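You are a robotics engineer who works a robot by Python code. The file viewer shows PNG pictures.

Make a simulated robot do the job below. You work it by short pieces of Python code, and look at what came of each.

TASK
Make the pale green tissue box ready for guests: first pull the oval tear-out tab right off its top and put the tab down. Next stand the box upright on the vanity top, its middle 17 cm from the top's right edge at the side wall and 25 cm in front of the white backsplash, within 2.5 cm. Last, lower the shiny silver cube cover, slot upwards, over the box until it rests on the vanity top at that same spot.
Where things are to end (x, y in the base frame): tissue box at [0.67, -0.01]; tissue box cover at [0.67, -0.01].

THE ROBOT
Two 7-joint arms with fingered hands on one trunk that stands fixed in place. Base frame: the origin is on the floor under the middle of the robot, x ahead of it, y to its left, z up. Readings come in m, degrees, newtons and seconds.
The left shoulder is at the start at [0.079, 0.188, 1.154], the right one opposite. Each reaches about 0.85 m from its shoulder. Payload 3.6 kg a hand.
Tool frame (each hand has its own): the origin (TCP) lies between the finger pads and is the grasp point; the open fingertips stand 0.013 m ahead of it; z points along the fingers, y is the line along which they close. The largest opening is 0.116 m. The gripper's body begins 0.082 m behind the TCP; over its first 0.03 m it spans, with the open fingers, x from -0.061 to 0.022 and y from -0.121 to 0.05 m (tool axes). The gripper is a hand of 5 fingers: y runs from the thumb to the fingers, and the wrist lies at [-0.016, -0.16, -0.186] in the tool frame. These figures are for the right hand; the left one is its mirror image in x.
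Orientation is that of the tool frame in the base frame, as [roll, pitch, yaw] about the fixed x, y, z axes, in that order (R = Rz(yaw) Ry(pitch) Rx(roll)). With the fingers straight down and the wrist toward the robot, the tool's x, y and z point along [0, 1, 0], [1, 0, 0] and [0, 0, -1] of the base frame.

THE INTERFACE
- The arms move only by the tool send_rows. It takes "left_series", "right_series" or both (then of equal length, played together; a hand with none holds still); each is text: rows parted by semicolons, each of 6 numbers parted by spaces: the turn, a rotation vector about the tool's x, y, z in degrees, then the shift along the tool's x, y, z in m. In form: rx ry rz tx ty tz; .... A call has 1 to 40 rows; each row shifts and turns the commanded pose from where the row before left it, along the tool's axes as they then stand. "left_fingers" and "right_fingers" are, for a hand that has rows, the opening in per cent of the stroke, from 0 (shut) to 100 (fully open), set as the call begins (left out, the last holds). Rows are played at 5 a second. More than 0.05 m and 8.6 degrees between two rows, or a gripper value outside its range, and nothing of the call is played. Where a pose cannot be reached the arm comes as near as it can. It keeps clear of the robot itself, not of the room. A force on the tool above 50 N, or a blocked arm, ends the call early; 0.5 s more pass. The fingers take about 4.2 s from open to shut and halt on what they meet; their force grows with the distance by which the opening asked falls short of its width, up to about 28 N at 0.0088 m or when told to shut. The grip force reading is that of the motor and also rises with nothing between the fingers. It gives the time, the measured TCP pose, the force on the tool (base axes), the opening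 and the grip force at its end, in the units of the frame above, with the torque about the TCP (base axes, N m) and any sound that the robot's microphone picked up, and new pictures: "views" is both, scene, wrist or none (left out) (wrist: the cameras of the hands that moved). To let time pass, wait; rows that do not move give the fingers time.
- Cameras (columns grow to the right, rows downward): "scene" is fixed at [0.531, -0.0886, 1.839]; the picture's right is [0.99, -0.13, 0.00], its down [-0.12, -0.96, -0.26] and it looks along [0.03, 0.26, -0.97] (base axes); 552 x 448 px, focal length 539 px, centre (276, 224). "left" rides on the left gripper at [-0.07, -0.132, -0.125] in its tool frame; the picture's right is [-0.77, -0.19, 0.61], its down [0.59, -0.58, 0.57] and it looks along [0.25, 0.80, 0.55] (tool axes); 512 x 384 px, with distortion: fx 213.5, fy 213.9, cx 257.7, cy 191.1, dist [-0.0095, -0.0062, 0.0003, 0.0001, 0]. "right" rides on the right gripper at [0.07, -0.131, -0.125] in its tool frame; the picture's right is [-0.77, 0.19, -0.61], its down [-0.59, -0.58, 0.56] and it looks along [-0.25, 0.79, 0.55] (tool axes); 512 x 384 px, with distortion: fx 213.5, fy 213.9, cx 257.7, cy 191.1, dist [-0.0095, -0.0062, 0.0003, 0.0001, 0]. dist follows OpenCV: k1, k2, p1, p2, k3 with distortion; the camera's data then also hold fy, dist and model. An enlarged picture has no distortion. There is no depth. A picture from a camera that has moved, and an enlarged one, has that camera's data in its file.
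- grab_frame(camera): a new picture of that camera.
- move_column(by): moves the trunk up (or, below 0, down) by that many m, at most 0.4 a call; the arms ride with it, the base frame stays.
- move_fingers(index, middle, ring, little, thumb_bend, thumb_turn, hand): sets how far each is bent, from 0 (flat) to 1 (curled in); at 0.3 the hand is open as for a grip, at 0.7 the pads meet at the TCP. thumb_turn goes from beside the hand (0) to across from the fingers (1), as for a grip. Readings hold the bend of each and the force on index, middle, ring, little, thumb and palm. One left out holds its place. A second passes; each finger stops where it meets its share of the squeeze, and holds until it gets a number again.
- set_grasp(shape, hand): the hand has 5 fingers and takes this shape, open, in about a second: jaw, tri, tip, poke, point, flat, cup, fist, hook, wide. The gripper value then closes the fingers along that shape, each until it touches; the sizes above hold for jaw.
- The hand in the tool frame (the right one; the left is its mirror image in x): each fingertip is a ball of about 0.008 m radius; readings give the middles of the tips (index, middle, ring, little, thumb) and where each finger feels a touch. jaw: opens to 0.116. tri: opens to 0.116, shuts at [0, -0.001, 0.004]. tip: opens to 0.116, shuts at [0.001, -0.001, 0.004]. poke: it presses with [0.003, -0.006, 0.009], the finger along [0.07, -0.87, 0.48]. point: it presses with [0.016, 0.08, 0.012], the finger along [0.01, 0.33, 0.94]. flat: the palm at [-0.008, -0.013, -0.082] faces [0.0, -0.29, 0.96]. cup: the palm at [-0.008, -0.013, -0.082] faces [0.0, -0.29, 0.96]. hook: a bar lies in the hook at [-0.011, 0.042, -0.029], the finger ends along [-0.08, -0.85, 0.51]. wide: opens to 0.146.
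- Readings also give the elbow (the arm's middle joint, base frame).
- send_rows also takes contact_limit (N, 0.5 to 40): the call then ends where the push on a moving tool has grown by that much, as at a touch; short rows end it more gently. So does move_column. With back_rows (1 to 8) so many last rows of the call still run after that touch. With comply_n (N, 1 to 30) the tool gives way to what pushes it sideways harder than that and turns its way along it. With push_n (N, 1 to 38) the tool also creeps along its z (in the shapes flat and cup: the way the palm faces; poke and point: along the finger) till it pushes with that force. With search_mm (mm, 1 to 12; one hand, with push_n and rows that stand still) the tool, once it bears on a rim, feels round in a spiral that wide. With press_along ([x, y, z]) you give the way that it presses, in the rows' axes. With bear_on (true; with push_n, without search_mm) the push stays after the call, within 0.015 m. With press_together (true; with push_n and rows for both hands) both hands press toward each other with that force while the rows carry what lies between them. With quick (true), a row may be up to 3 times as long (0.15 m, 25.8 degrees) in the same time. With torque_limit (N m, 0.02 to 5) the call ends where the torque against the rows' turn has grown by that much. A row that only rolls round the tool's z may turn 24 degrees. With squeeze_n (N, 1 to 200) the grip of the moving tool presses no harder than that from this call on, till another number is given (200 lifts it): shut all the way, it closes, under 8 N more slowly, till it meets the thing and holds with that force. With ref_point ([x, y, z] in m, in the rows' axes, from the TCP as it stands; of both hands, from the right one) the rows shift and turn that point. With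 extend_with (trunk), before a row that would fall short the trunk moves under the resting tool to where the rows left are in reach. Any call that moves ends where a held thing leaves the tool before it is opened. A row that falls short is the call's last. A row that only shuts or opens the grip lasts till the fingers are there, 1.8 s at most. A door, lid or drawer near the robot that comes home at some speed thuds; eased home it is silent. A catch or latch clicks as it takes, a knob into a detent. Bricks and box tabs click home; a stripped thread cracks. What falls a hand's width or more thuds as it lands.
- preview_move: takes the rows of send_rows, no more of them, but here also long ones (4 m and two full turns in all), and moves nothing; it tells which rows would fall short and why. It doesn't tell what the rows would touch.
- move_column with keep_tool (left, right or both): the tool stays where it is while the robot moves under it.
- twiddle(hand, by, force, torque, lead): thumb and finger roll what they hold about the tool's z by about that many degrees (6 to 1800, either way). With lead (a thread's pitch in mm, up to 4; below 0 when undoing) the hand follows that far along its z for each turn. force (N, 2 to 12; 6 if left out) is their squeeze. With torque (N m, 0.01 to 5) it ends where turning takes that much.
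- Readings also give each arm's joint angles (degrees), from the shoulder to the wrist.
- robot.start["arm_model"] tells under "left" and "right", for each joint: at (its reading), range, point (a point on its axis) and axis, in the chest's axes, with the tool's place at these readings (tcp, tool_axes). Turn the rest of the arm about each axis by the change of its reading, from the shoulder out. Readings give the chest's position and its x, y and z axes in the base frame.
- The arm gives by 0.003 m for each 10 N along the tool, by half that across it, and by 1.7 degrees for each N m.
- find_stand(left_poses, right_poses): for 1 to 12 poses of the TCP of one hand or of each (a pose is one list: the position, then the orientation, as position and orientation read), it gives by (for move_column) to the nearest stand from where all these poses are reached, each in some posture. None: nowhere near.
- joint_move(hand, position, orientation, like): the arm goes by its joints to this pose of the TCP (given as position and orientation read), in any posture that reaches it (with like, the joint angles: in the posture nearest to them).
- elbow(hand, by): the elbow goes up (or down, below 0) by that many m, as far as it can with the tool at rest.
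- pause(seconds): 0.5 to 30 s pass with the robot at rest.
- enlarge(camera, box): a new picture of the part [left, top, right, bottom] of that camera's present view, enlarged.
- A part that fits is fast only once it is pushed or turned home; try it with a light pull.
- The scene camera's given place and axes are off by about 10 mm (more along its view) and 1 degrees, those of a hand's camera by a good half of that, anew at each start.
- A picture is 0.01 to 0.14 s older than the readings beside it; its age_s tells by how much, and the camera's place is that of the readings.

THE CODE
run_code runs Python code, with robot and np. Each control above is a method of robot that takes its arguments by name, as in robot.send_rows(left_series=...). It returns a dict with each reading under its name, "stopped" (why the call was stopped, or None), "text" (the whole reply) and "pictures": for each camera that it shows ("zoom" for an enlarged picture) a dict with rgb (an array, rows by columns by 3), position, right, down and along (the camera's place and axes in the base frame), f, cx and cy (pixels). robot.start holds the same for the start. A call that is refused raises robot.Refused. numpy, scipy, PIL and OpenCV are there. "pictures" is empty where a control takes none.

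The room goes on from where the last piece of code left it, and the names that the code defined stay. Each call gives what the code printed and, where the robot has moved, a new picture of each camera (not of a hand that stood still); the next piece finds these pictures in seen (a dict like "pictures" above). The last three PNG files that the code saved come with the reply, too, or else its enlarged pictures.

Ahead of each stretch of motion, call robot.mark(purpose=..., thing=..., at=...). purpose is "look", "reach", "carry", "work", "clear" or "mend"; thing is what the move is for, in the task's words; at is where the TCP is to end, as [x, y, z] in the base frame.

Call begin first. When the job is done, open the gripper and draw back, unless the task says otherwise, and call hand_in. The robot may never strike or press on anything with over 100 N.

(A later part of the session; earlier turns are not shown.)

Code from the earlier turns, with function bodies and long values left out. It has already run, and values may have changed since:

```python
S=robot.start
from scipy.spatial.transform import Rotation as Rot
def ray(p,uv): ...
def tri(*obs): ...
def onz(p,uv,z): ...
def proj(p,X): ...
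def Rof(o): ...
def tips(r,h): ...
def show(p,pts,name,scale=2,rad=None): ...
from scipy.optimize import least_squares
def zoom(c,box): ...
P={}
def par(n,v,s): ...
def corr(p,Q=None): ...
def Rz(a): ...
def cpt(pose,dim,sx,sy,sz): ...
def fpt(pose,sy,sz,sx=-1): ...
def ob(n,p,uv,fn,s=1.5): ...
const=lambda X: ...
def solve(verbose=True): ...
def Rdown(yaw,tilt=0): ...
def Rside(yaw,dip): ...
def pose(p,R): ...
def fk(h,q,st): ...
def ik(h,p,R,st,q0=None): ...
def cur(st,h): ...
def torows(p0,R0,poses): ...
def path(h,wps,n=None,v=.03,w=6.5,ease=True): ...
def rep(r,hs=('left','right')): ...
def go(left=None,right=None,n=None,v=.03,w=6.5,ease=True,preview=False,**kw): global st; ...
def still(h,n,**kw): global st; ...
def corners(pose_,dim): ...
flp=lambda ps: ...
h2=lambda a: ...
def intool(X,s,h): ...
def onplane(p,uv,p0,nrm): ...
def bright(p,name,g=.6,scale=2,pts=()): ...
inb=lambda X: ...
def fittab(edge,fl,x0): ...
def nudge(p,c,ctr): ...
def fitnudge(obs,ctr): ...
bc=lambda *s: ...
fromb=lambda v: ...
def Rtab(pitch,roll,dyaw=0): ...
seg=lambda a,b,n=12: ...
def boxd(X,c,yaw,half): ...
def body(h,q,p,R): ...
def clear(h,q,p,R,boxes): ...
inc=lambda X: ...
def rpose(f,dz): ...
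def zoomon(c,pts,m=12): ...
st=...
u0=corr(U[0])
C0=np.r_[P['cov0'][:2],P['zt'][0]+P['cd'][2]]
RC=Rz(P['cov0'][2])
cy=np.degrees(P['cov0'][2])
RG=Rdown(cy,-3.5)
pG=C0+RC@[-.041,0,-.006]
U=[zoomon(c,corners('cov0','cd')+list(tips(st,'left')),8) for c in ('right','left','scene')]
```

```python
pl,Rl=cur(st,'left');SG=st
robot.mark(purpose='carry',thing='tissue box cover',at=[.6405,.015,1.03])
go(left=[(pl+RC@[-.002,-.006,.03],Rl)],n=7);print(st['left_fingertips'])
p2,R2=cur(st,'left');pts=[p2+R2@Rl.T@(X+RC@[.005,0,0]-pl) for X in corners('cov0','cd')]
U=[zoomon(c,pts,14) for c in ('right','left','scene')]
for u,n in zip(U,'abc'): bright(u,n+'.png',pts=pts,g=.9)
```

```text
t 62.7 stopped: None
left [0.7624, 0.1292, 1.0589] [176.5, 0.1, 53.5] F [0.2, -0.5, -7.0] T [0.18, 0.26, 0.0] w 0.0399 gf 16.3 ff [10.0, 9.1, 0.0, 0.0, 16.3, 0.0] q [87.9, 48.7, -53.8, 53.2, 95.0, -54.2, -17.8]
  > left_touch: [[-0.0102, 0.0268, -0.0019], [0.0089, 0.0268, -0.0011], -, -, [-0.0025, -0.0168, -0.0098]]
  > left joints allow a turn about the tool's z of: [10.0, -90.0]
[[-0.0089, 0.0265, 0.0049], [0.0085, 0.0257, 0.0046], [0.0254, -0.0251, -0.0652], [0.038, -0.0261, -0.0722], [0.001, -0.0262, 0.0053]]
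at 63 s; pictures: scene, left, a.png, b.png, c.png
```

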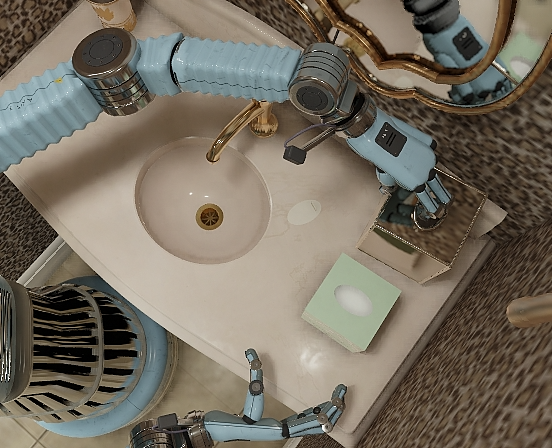

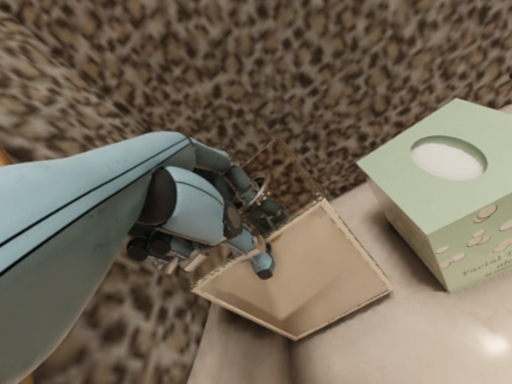

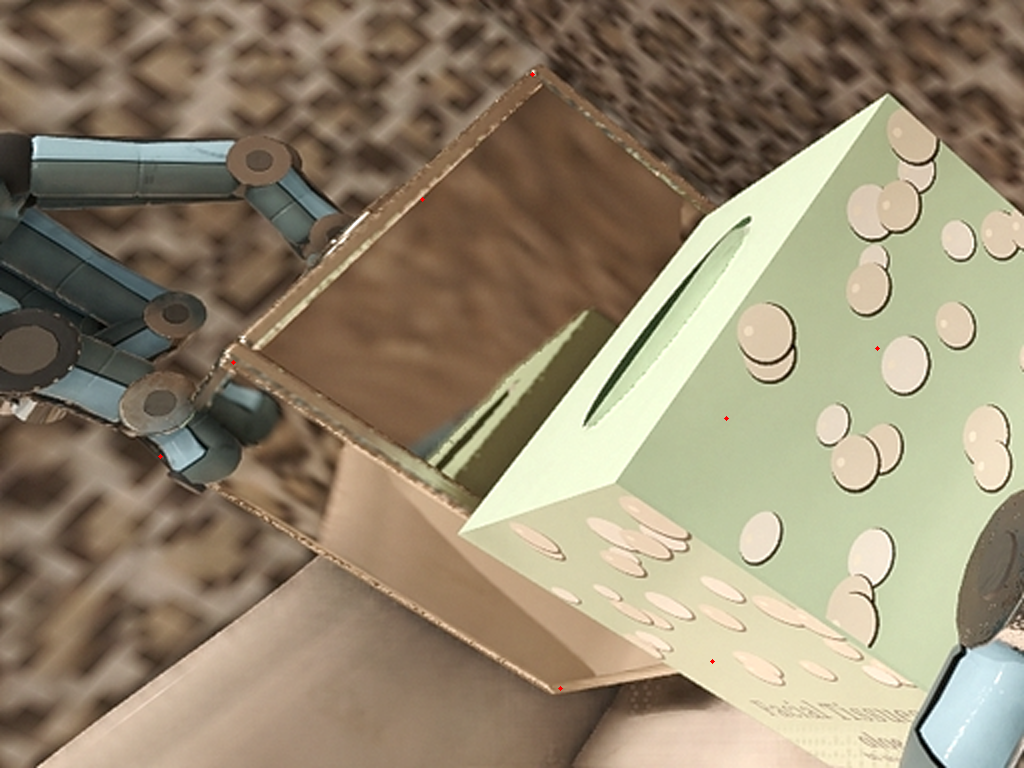

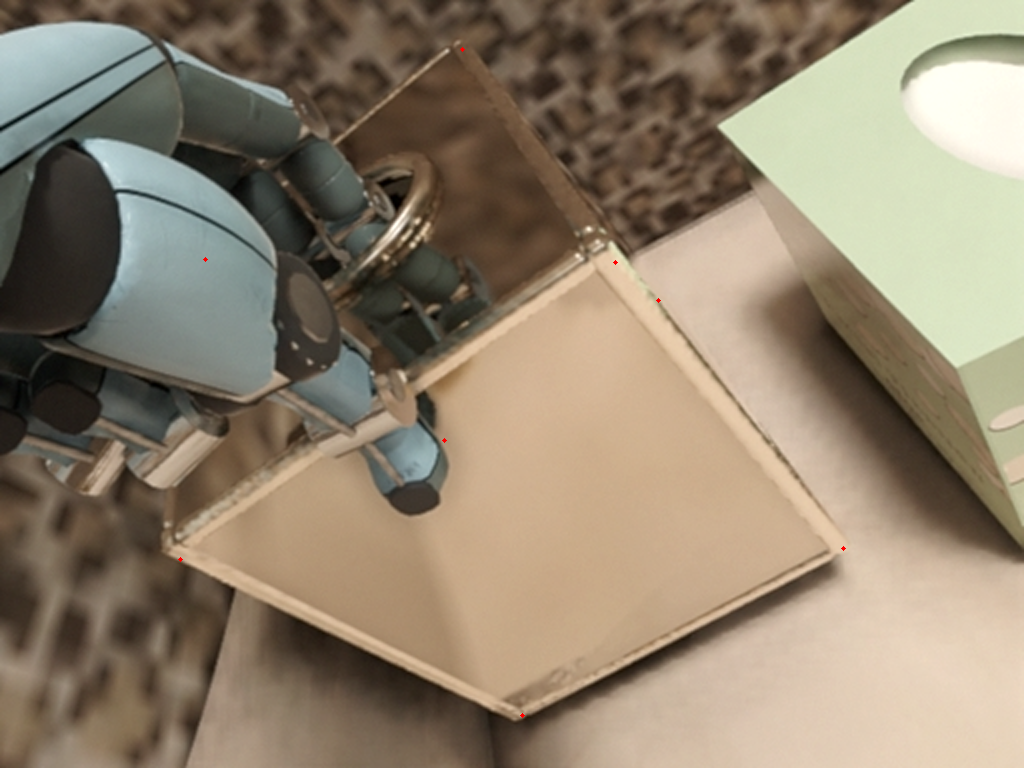

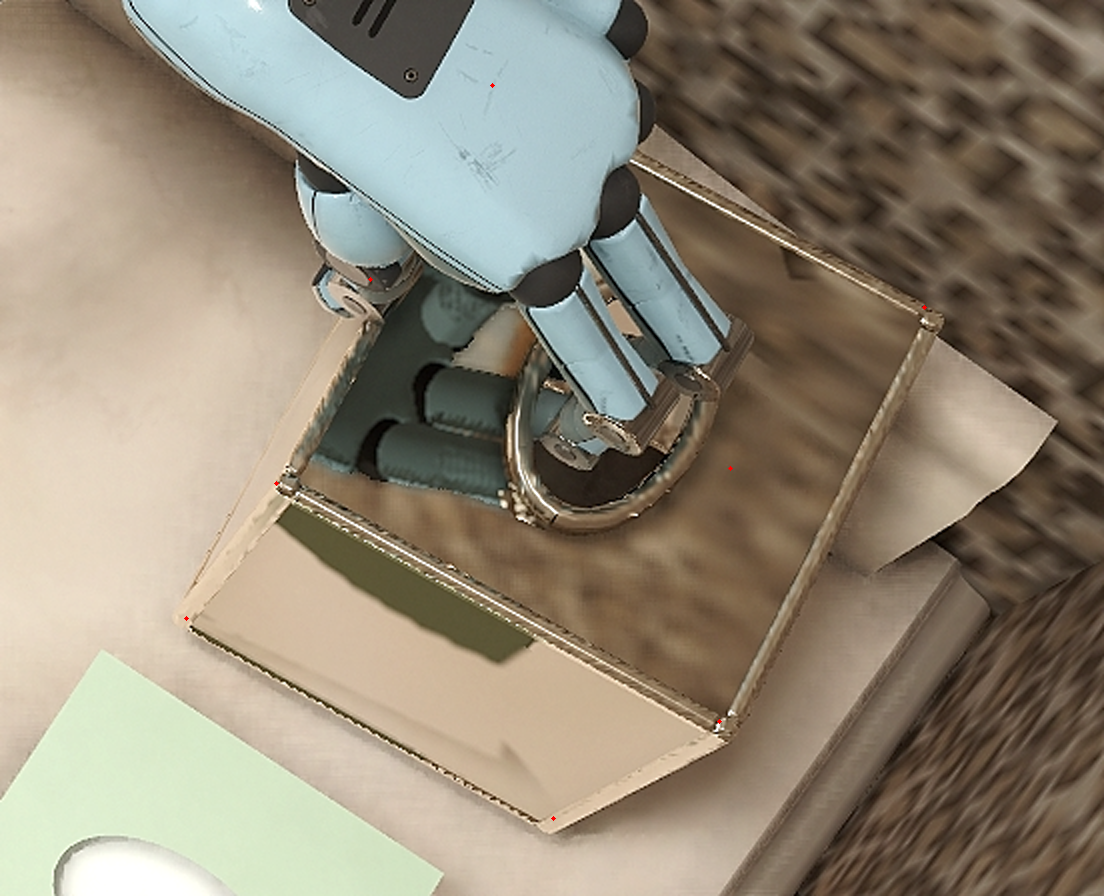

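```python
cd=P['cd'].copy();cl=lambda s:np.array([s[0]*cd[0]/2,s[1]*cd[1]/2,(s[2]-1)*cd[2]])
def fitcov(obs,x0):
    f=lambda x:np.concatenate([proj(p,x[:3]+Rot.from_euler('xyz',x[3:]).apply(cl(s)))-h2(u) for p,u,s in obs])
    o=least_squares(f,x0,x_scale=[.01]*3+[.1]*3);print('res',o.fun.round(1));R=Rot.from_euler('xyz',o.x[3:]).as_matrix()
    print('top',o.x[:3],'rpy',np.degrees(o.x[3:]),'bottom',o.x[:3]+R@[0,0,-cd[2]]);return o.x[:3],R
r_,l_,s_=[corr(u) for u in U]
pc,Rc=fitcov([(r_,(238,350),(-1,-1,1)),(r_,(538,73),(1,-1,1)),(r_,(555,688),(-1,1,0)),(l_,(597,243),(-1,-1,1)),(l_,(172,541),(-1,1,1)),(l_,(457,47),(1,-1,1)),(l_,(835,549),(-1,-1,0)),(l_,(516,715),(-1,1,0)),
 (s_,(287,484),(-1,-1,1)),(s_,(728,723),(1,-1,1)),(s_,(931,320),(1,1,1)),(s_,(183,618),(-1,-1,0)),(s_,(549,824),(1,-1,0))],np.r_[C0,0,0,P['cov0'][2]])
p2,R2=cur(st,'left');relp,relR=Rc.T@(p2-pc),Rc.T@R2;print(relp)
ztop=P['zt'][0]+P['bd'][2]
def handfor(xy,zb,yaw): R=Rz(yaw);return (np.r_[xy,zb+cd[2]]+R@relp,R@relR)
b2=P['box2'].copy();c_=pc[:2];y0=P['cov0'][2]
mix=lambda f,zb:handfor(c_+(b2[:2]-c_)*f,zb,y0+(b2[2]-y0)*f)
W=[mix(.03,.96),mix(.13,ztop+.016),mix(.35,ztop+.03),mix(.75,ztop+.026),mix(1,ztop+.014)]
for p,R in path('left',W,22,v=.02):
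    Rk=R@relR.T;pk=p-Rk@relp;cs4=[pk+Rk@cl(s) for s in [(-1,-1,0),(1,-1,0),(1,1,0),(-1,1,0),(-1,-1,0)]];E=np.vstack([seg(a,b) for a,b in zip(cs4,cs4[1:])])
    print(round(boxd(E,np.r_[b2[:2],ztop-.0625],b2[2],P['bd']/2).min(),3),end=' ')
robot.mark(purpose='carry',thing='tissue box cover',at=[float(x) for x in mix(1,P['zt'][0])[0]])
if go(left=W,n=22,v=.02,preview=True):
    go(left=W,n=22,v=.02)
    def covpts():
        p,R=cur(st,'left');Rk=R@relR.T;pk=p-Rk@relp;return [pk+Rk@cl((a,b,c)) for a in(-1,1) for b in(-1,1) for c in(0,1)]
    pts=covpts()+corners('box2','bd')[1::2]
    U=[zoomon(c,pts,14) for c in ('right','left','scene')]
    for u,n in zip(U,'abc'): bright(u,n+'.png',pts=pts,g=.9)
```

```text
res [-2.6 -0.9  0.5 -1.6  0.2 -1.   1.9  2.8  0.2  1.3  2.3  0.2  4.  -0.4
  1.7 -0.   2.   0.4  1.1  2.7  3.2 -2.   1.5 -1.5  0.8 -2.2]
top [0.8011 0.1021 1.0666] rpy [ -0.1096   1.0807 -36.6958] bottom [0.7984 0.1037 0.9026]
[-0.047  -0.0014 -0.0086]
0.046 0.045 0.045 0.044 0.043 0.042 0.04 0.037 0.033 0.029 0.027 0.029 0.031 0.031 0.03 0.028 0.026 0.023 0.02 0.017 0.016 0.016 22 every row is in reach
left fingertips at the last pose, as now bent (base frame): [[0.652, -0.008, 1.165], [0.663, 0.006, 1.165], [0.631, 0.056, 1.231], [0.638, 0.066, 1.238], [0.618, 0.034, 1.161]]
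t 67.4 stopped: None
left [0.6363, 0.0166, 1.1673] [175.6, -0.3, 49.4] F [0.5, 0.5, -6.3] T [0.2, 0.23, 0.01] w 0.0307 gf 16.0 ff [10.8, 8.8, 0.0, 0.0, 17.4, 0.0] q [99.0, 58.0, -57.8, 88.2, 88.4, -59.2, 16.1]
  > left_touch: [[-0.0097, 0.0266, -0.0008], [0.0101, 0.0274, -0.0013], -, -, [-0.0028, -0.0169, -0.0094]]
  > left joints allow a turn about the tool's z of: [50.0, -110.0]
at 67 s; pictures: scene, left, a.png, b.png, c.png
```

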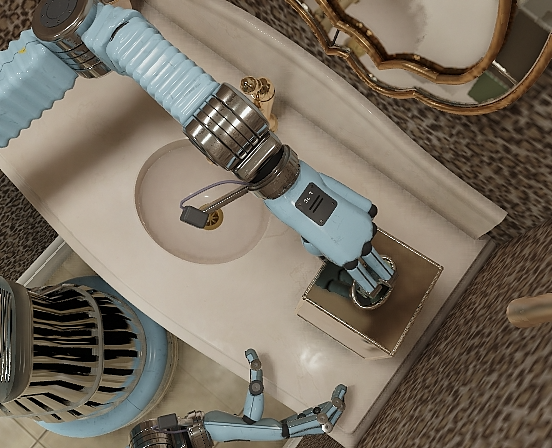

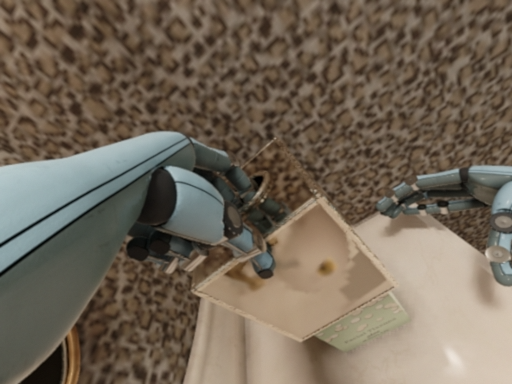

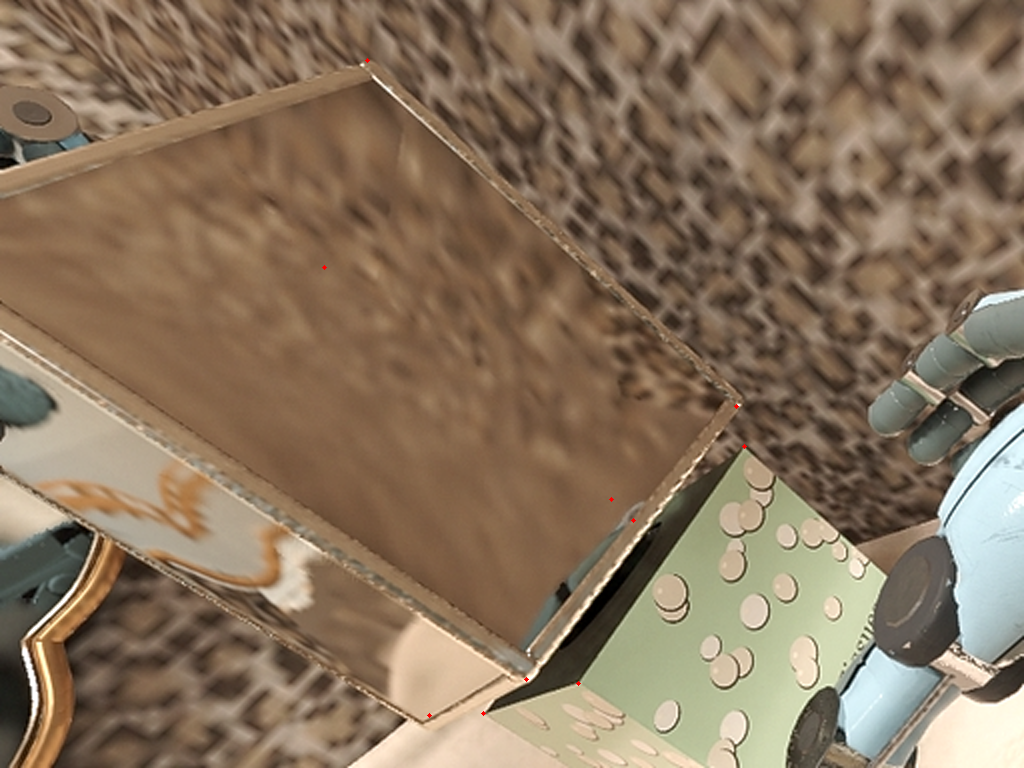

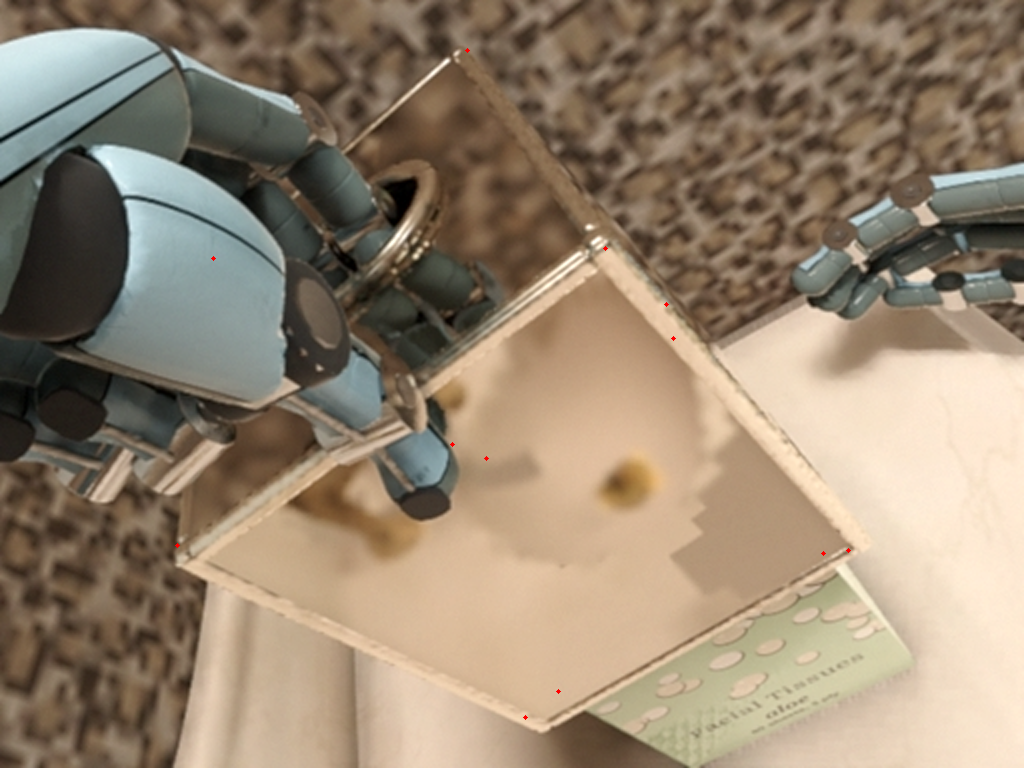

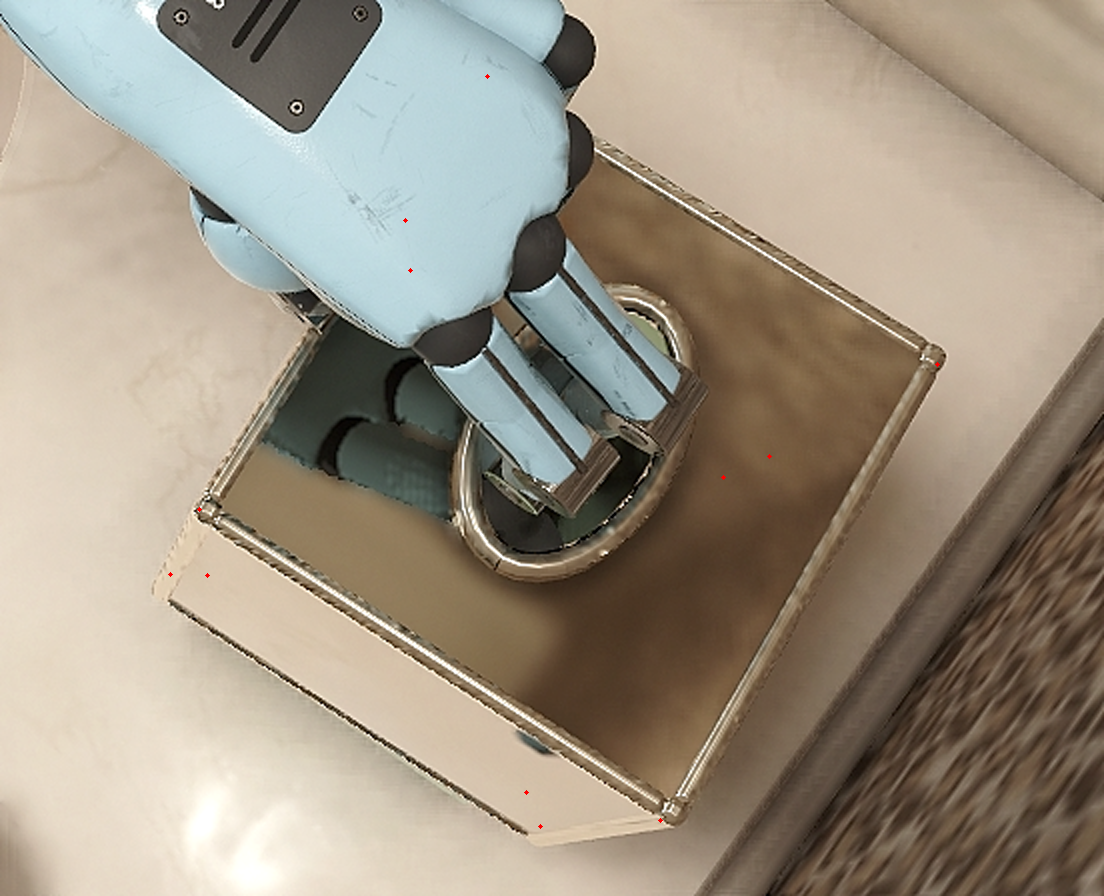

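```python
print(st['left_fingertips'],st['left_bend'])
r_,l_,s_=[corr(u) for u in U]
pc,Rc=fitcov([(r_,(368,68),(1,-1,1)),(r_,(735,403),(1,-1,0)),(r_,(527,674),(-1,-1,0)),(r_,(427,720),(-1,1,0)),(l_,(598,240),(-1,-1,1)),(l_,(187,559),(-1,1,1)),(l_,(461,56),(1,-1,1)),(l_,(861,547),(-1,-1,0)),(l_,(541,726),(-1,1,0)),
 (s_,(207,510),(-1,-1,1)),(s_,(673,809),(1,-1,1)),(s_,(931,357),(1,1,1)),(s_,(161,592),(-1,-1,0)),(s_,(537,838),(1,-1,0))],np.r_[b2[:2],1.17,0,0,b2[2]])
for s in [(-1,-1,0),(1,-1,0),(1,1,0),(-1,1,0)]: print(s,Rz(b2[2]).T@(pc+Rc@cl(s)-np.r_[b2[:2],ztop]))
print([proj(l_,cpt('box2','bd',*s)(P))*2 for s in [(-1,-1,0),(-1,1,0)]])
print(Rz(b2[2]).T@(tri((r_,h2((527,674))),(l_,h2((861,547))),(s_,h2((161,592))))[0]-np.r_[b2[:2],ztop]))
print(Rz(b2[2]).T@(tri((r_,h2((735,403))),(s_,h2((537,838))))[0]-np.r_[b2[:2],ztop]))
print(Rz(b2[2]).T@(tri((r_,h2((427,720))),(l_,h2((541,726))))[0]-np.r_[b2[:2],ztop]))
```

```text
[[-0.0086, 0.0279, 0.0054], [0.0101, 0.0259, 0.0045], [0.0254, -0.0251, -0.0652], [0.038, -0.0261, -0.0722], [0.0001, -0.0262, 0.0054]] [0.56, 0.57, 1.0, 1.0, 0.56, 1.0]
res [ 0.1 -1.2  1.4  0.7 -0.1  0.5  2.4  2.6  0.3  0.9 -1.3 -1.5 -0.9 -0.9
  0.7 -2.7  1.3 -1.1 -0.9  0.1 -0.3  1.4  1.2 -1.9 -0.1 -1.8 -0.3 -2.5]
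top [ 0.6737 -0.0116  1.1748] rpy [ -1.5688   0.7278 -39.5245] bottom [ 0.6692 -0.0138  1.0108]
(-1, -1, 0) [-0.0648 -0.0685  0.0165]
(1, -1, 0) [ 0.062  -0.0652  0.0149]
(1, 1, 0) [0.0587 0.0625 0.0114]
(-1, 1, 0) [-0.0681  0.0593  0.013 ]
[array([918.427, 661.422]), array([694.2029, 765.3516])]
[-0.0648 -0.0681  0.0161]
[ 0.062  -0.0659  0.0162]
[-0.0683  0.0594  0.0155]
at 67 s; pictures: none, as the robot has not moved
```

```python
p2,R2=cur(st,'left');pb=pc+Rc@[0,0,-cd[2]]
Rc=Rot.from_euler('xyz',[-1.2,.6,-39.6],degrees=True).as_matrix();pc=pb+Rc@[0,0,cd[2]]
relp,relR=Rc.T@(p2-pc),Rc.T@R2
go(left=[handfor(b2[:2],ztop+.006,b2[2])],n=4)
go(left=[handfor(b2[:2],ztop-.025,b2[2])],n=10,ease=False,contact_limit=3.5)
pts=covpts()
U=[zoomon(c,pts+corners('box2','bd'),8) for c in ('right','left','scene')]
for u,n in zip(U,'abc'): bright(u,n+'.png',pts=pts+corners('box2','bd')[::2],g=.9)
```

```text
t 68.6 stopped: None
left [0.6377, 0.0151, 1.1597] [174.9, -1.1, 48.1] F [0.0, -0.2, -6.8] T [0.21, 0.27, 0.0] w 0.0305 gf 15.8 ff [10.5, 9.0, 0.1, 0.0, 17.3, 0.0] q [97.6, 58.3, -57.7, 89.3, 87.8, -57.6, 14.9]
  > left_touch: [[-0.0108, 0.0274, -0.0008], [0.0099, 0.027, -0.0014], -, -, [-0.0015, -0.0172, -0.0088]]
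  > left joints allow a turn about the tool's z of: [50.0, -110.0]
t 71.0 stopped: None
left [0.64, 0.017, 1.1265] [174.9, -1.7, 48.0] F [-0.4, 0.3, -7.0] T [0.2, 0.27, 0.0] w 0.0398 gf 15.7 ff [10.1, 8.9, 0.0, 0.1, 16.5, 0.0] q [94.2, 58.6, -58.6, 92.2, 84.2, -54.7, 16.5]
  > left_touch: [[-0.0096, 0.0268, -0.0011], [0.0095, 0.027, -0.002], -, -, [-0.0019, -0.018, -0.009]]
  > left joints allow a turn about the tool's z of: [50.0, -110.0]
at 71 s; pictures: scene, left, a.png, b.png, c.png
```

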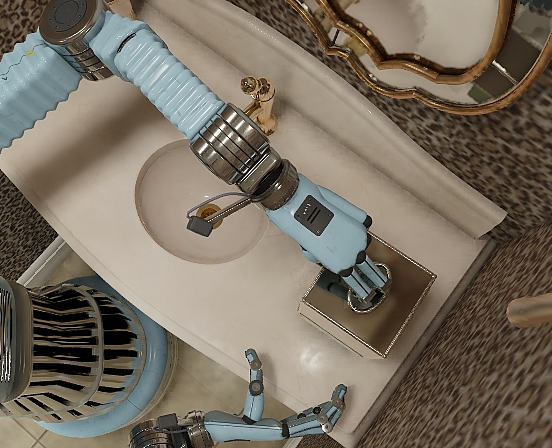

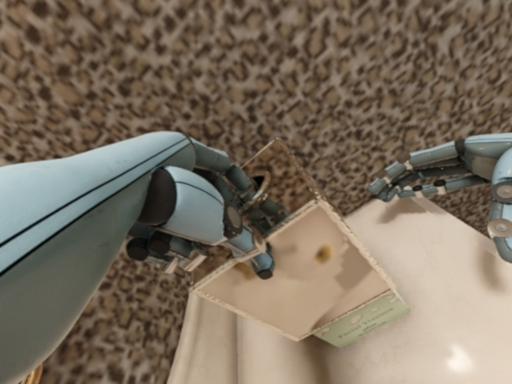

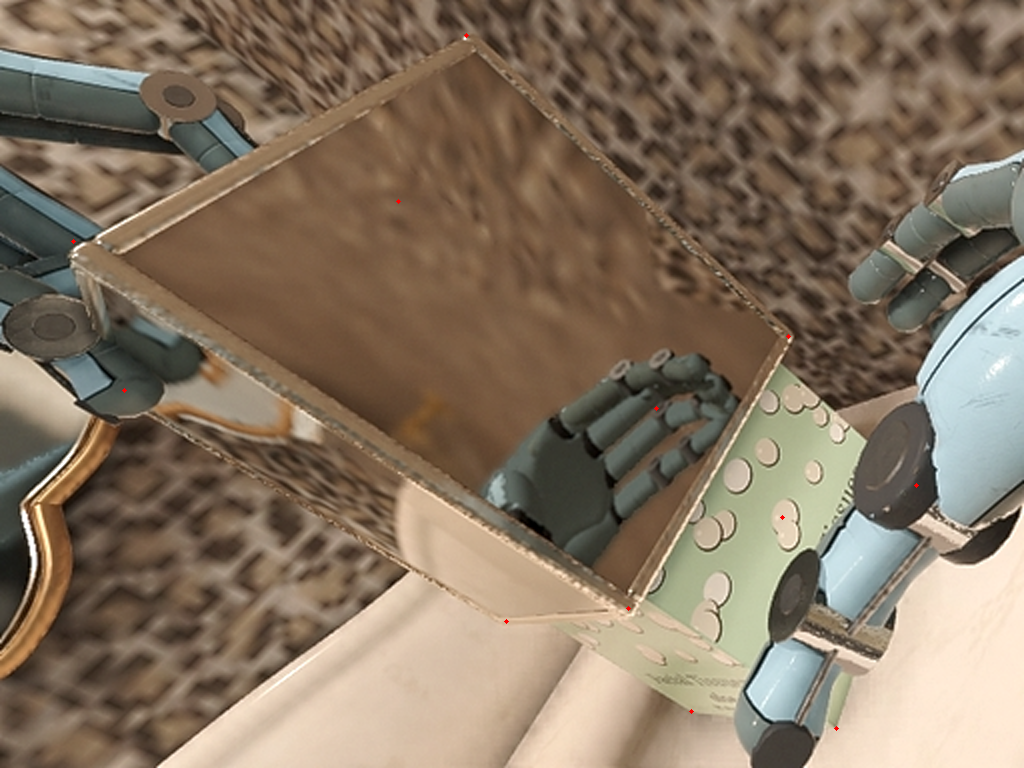

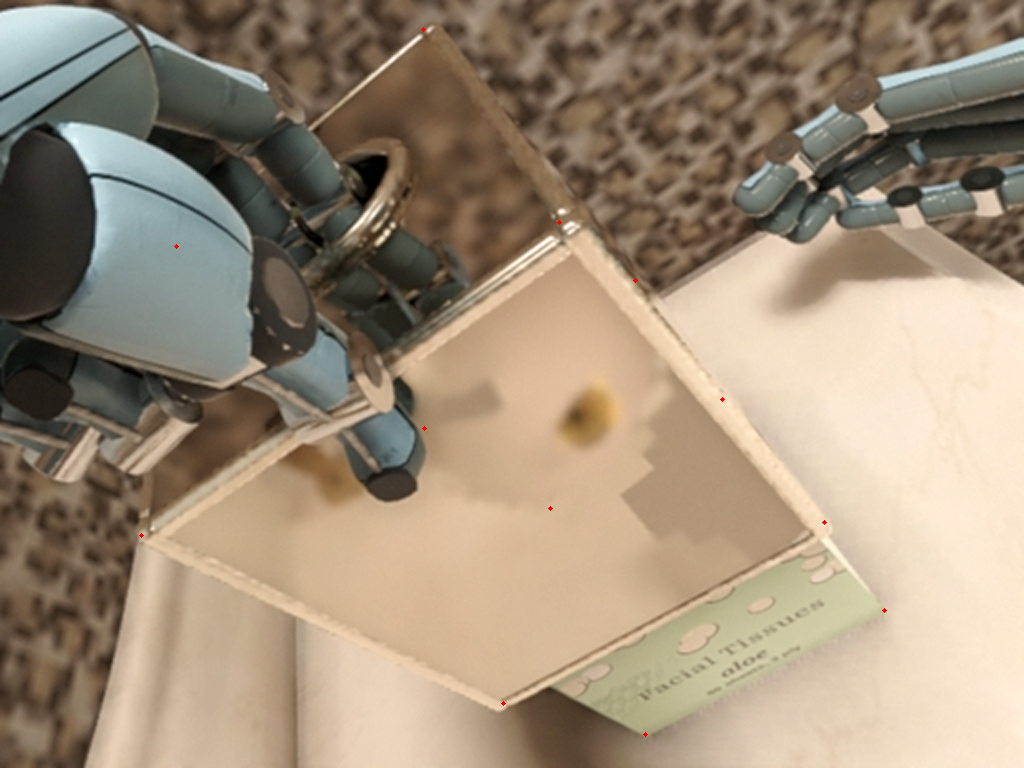

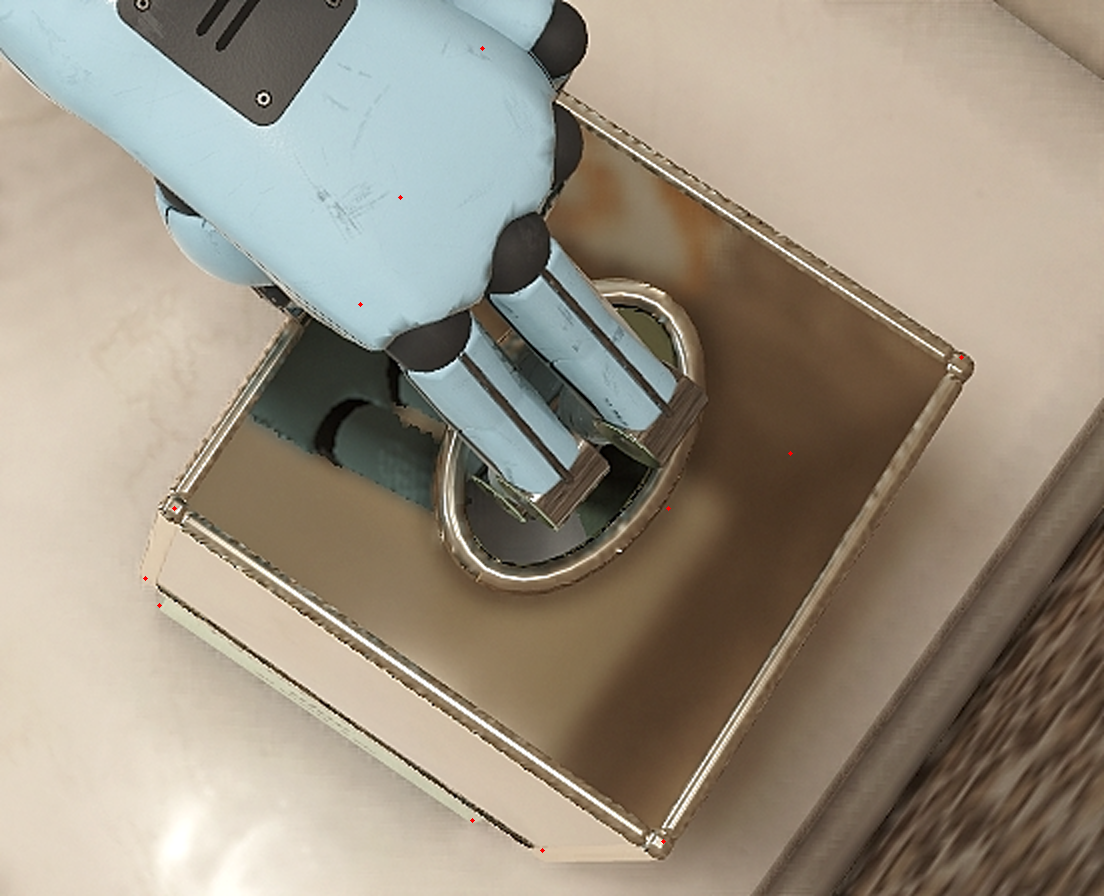

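```python
zt=P['zt'][0]
go(left=[handfor(b2[:2]+[-.001,.001],zt-.004,b2[2])],n=24,ease=False,contact_limit=7)
print(np.array(covpts())[::2])
pts=covpts()
U=[zoomon(c,pts,8) for c in ('right','left')]
for u,n in zip(U,'abc'): bright(u,n+'.png',pts=pts,g=.9)
```

```text
t 76.9 stopped: stopped in row 24 (left hand): the force on the tool changed by as much as was asked; the commanded pose now lies on the row's line, as far along as the tool got
left [0.6364, 0.0161, 1.0285] [174.9, -1.7, 48.0] F [1.4, 0.3, -4.4] T [0.16, 0.29, 0.01] w 0.0392 gf 16.1 ff [9.5, 9.9, 0.0, 0.1, 18.0, 0.1] q [84.6, 58.7, -62.6, 98.5, 73.5, -45.7, 22.1]
  > left_touch: [[-0.0097, 0.0269, -0.0022], [0.0096, 0.0271, -0.0011], -, -, [-0.0027, -0.0171, -0.0087]]
  > left joints allow a turn about the tool's z of: [60.0, -120.0]
  > stopped in row 24 (left hand): the force on the tool changed by as much as was asked; the commanded pose now lies on the row's line, as far along as the tool got
[[ 0.5827 -0.0201  0.8723]
 [ 0.6666  0.0763  0.8727]
 [ 0.6784 -0.1034  0.8725]
 [ 0.7623 -0.0069  0.873 ]]
at 77 s; pictures: scene, left, a.png, b.png
```

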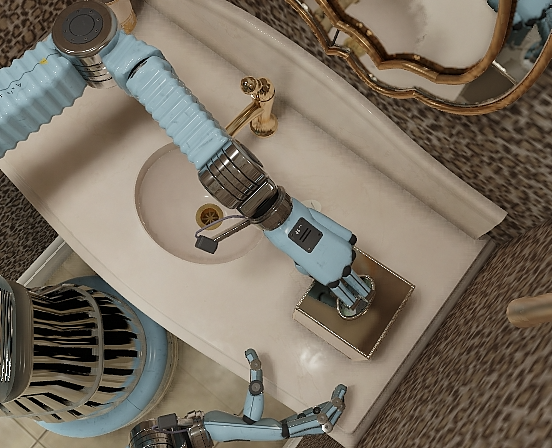

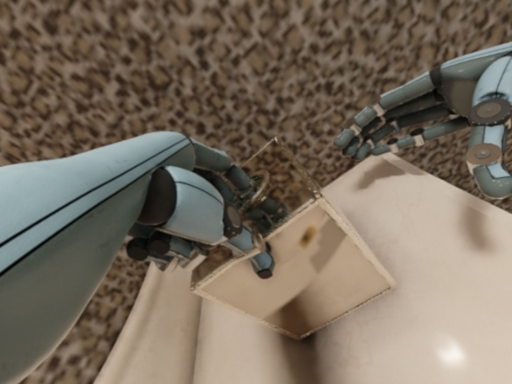

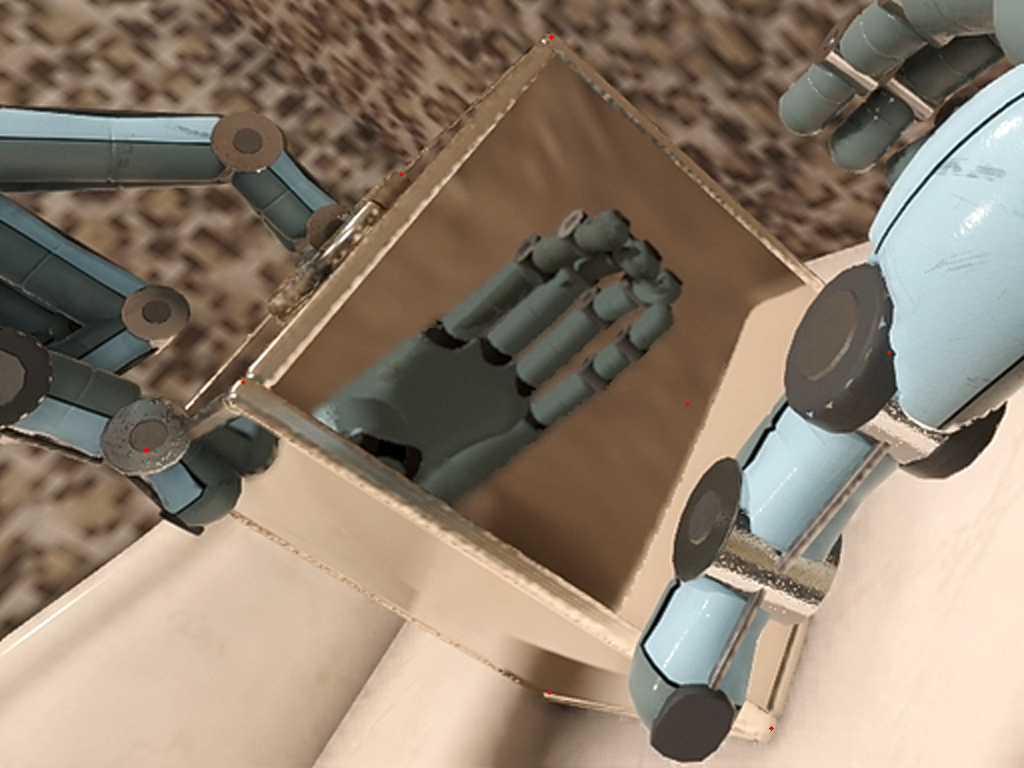

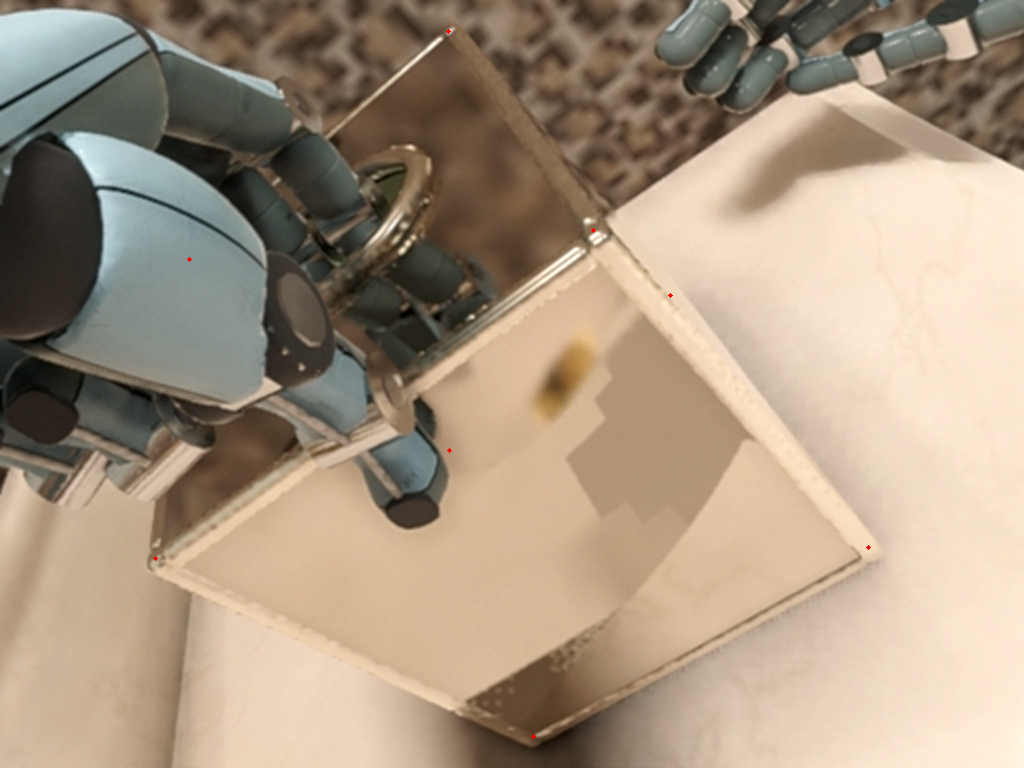

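```python
pl,Rl=cur(st,'left');xc=Rz(b2[2])[:,0];pEnd=np.array([.54,.12,1.16])
robot.mark(purpose='clear',thing='tissue box cover',at=[float(x) for x in pEnd])
st=robot.send_rows(left_series='0 0 0 0 0 0.001; 0 0 0 0 0 0; 0 0 0 0 0 0; 0 0 0 0 0 0; 0 0 0 0 0 0',left_fingers=53);rep(st,['left'])
if max(st['left_finger forces'])<1:
    go(left=[(pl+.005*xc+[0,0,.006],Rl),(pl+.006*xc+[0,0,.018],Rl),(pl+.006*xc+[0,0,.036],Rl)],n=8,ease=False,contact_limit=3)
    if not st['stopped'] and max(st['left_finger forces'])<1:
        pr,Rr=cur(st,'right')
        Lw=[(pl+[-.02,.02,.08],Rl),(pEnd,Rdown(-25,0))];Rw=[([.50,-.15,1.0],Rside(-15,15))]
        if go(Lw,Rw,n=10,preview=True): go(Lw,Rw,n=10,left_fingers=100,right_fingers=100)
par('cov1',[.6725,-.0135,b2[2]],[.05,.05,.3]);pts=corners('cov1','cd')
U=[zoomon(c,pts,14) for c in ('right','left','scene')]
for u,n in zip(U,'abc'): bright(u,n+'.png',pts=pts,g=.9)
```

```text
t 78.4 stopped: None
left [0.6366, 0.0167, 1.0282] [174.9, -1.7, 48.0] F [-0.4, -0.5, 0.5] T [0.03, -0.01, -0.02] w 0.0623 gf 0.0 ff [0.0, 0.1, 0.0, 0.1, 0.0, 0.0] q [84.5, 58.7, -62.6, 98.4, 73.5, -45.7, 22.1]
  > left_mean force: [0.47, -0.15, 0.11]
  > right_mean force: [0.06, -0.24, 0.33]
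  > left joints allow a turn about the tool's z of: [60.0, -120.0]
t 81.2 stopped: None
left [0.6407, 0.0119, 1.0636] [174.9, -1.7, 48.0] F [-0.7, -0.5, 0.0] T [0.01, -0.01, -0.02] w 0.0623 gf 0.1 ff [0.0, 0.0, 0.1, 0.0, 0.1, 0.1] q [88.1, 58.0, -60.9, 95.7, 77.5, -49.1, 19.8]
  > left joints allow a turn about the tool's z of: [50.0, -120.0]
10 every row is in reach
left fingertips at the last pose, as now bent (base frame): [[0.571, 0.095, 1.156], [0.58, 0.114, 1.156], [0.527, 0.155, 1.211], [0.53, 0.167, 1.22], [0.505, 0.138, 1.155]]
right fingertips at the last pose, as now bent (base frame): [[0.573, -0.168, 1.009], [0.573, -0.173, 0.991], [0.57, -0.181, 0.975], [0.559, -0.203, 0.964], [0.426, -0.132, 1.001]]
t 83.7 stopped: None
left [0.5395, 0.1203, 1.1607] [-179.6, 0.1, 65.2] F [0.0, 0.2, -0.7] T [-0.04, 0.02, -0.01] w 0.1161 gf 0.1 ff [0.1, 0.0, 0.0, 0.0, 0.0, 0.1] q [96.6, 80.3, -54.8, 114.7, 86.7, -68.1, 38.7]
right [0.4996, -0.1497, 1.0004] [179.4, -75.0, 75.7] F [0.0, 0.0, -0.6] T [-0.04, -0.03, 0.03] w 0.1457 gf 0.1 ff [0.0, 0.1, 0.0, 0.1, 0.0, 0.1] q [2.0, 64.2, -8.1, 136.1, 17.4, -26.9, 123.7]
  > left joints allow a turn about the tool's z of: [90.0, -130.0]
  > right joints allow a turn about the tool's z of: [170.0, -340.0]
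at 84 s; pictures: scene, right, left, a.png, b.png, c.png
```

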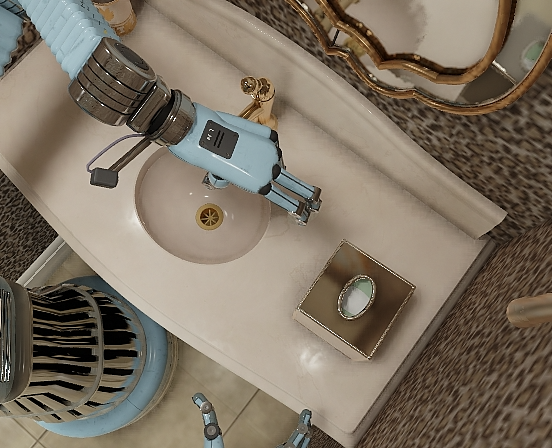

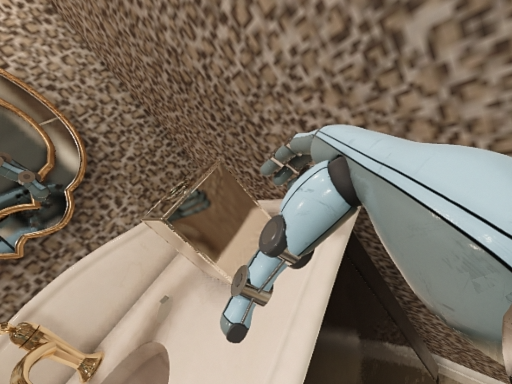

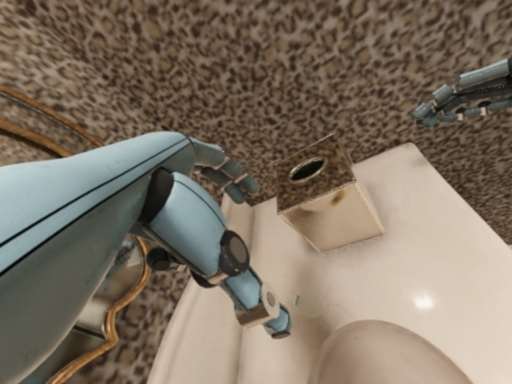

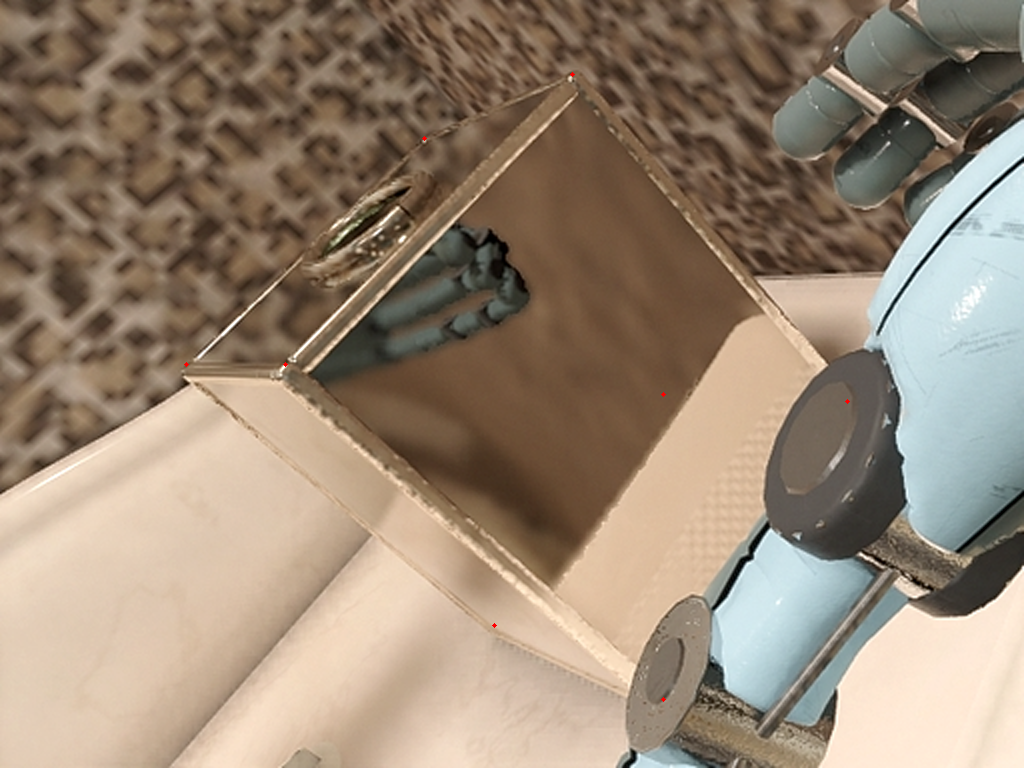

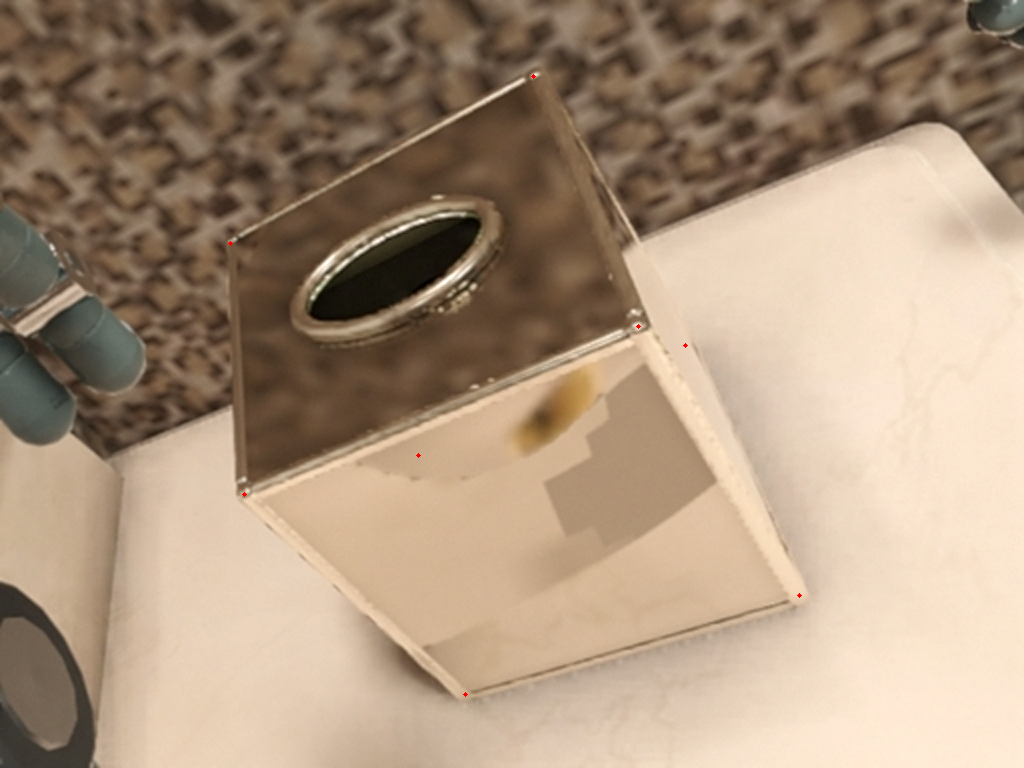

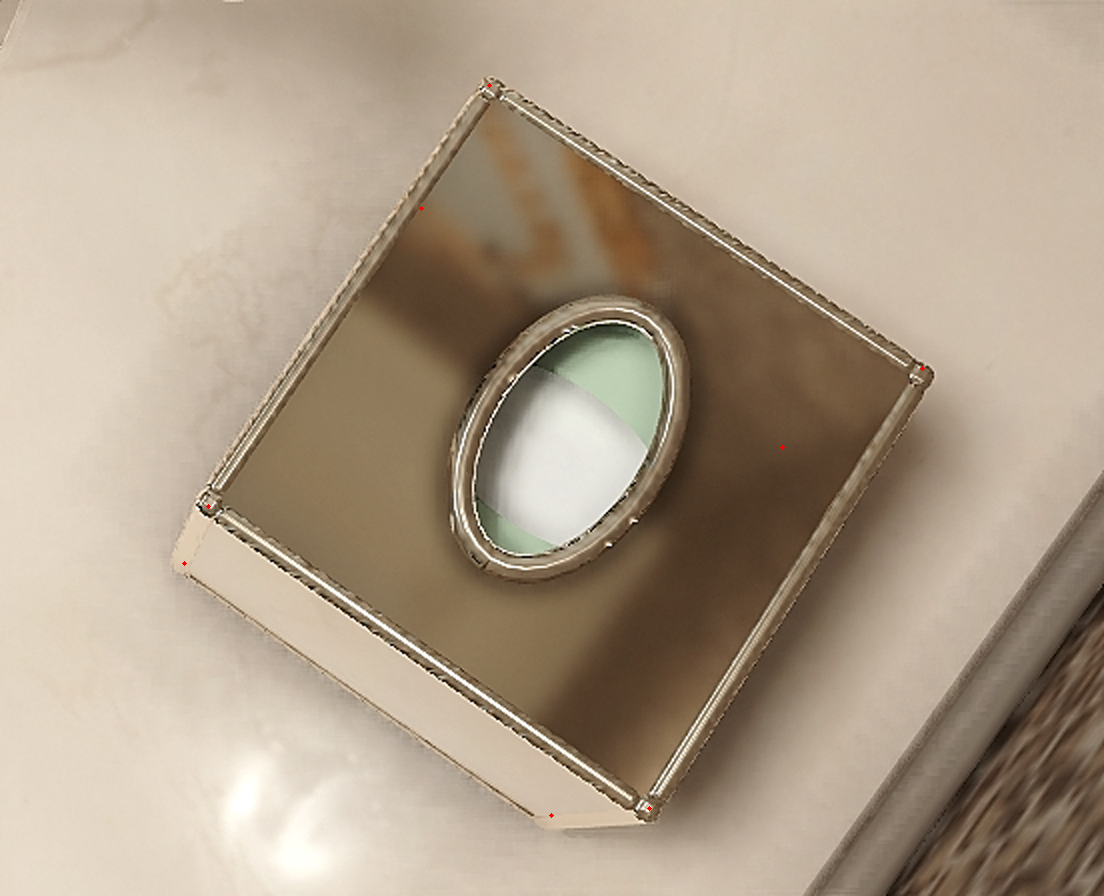

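```python
s_=corr(U[2]);r_=corr(U[0]);l_=corr(U[1])
pc,Rc=fitcov([(s_,(209,502),(-1,-1,1)),(s_,(647,808),(1,-1,1)),(s_,(921,373),(1,1,1)),(s_,(491,88),(-1,1,1)),(l_,(637,322),(-1,-1,1)),(l_,(245,489),(-1,1,1)),(l_,(536,76),(1,-1,1)),(l_,(797,596),(-1,-1,0)),(l_,(465,693),(-1,1,0)),(r_,(291,368),(-1,-1,1)),(r_,(190,372),(-1,1,1)),(r_,(574,80),(1,-1,1))],np.r_[.67,-.01,1.035,0,0,b2[2]])
def dl(a,b,c): t=(b-a)[:2]/np.linalg.norm((b-a)[:2]);d=(c-a)[:2];return abs(t[0]*d[1]-t[1]*d[0])
sc=corr(S['pictures']['scene'])
print('right edge',dl(onz(s_,h2((1104,592)),zt-.01),onz(s_,h2((888,896)),zt-.01),pc),'backsplash',dl(onz(sc,(305,119),zt),onz(sc,(380,175),zt),pc))
z=zoom('right',[110,255,220,355])
```

```text
res [ 0.   2.   0.6  0.8  1.2 -0.6  0.6 -0.3  1.3  3.5  0.4  2.8 -0.1  0.8
  0.8  0.4  0.2  0.6 -1.5 -0.5 -0.1 -3.4  0.4 -2.2]
top [ 0.6726 -0.0137  1.0351] rpy [  0.0867  -0.1504 -41.2708] bottom [ 0.6731 -0.0138  0.8711]
right edge 0.15788615889863317 backsplash 0.2472024943115371
at 84 s; pictures: 222_zoom.png
```

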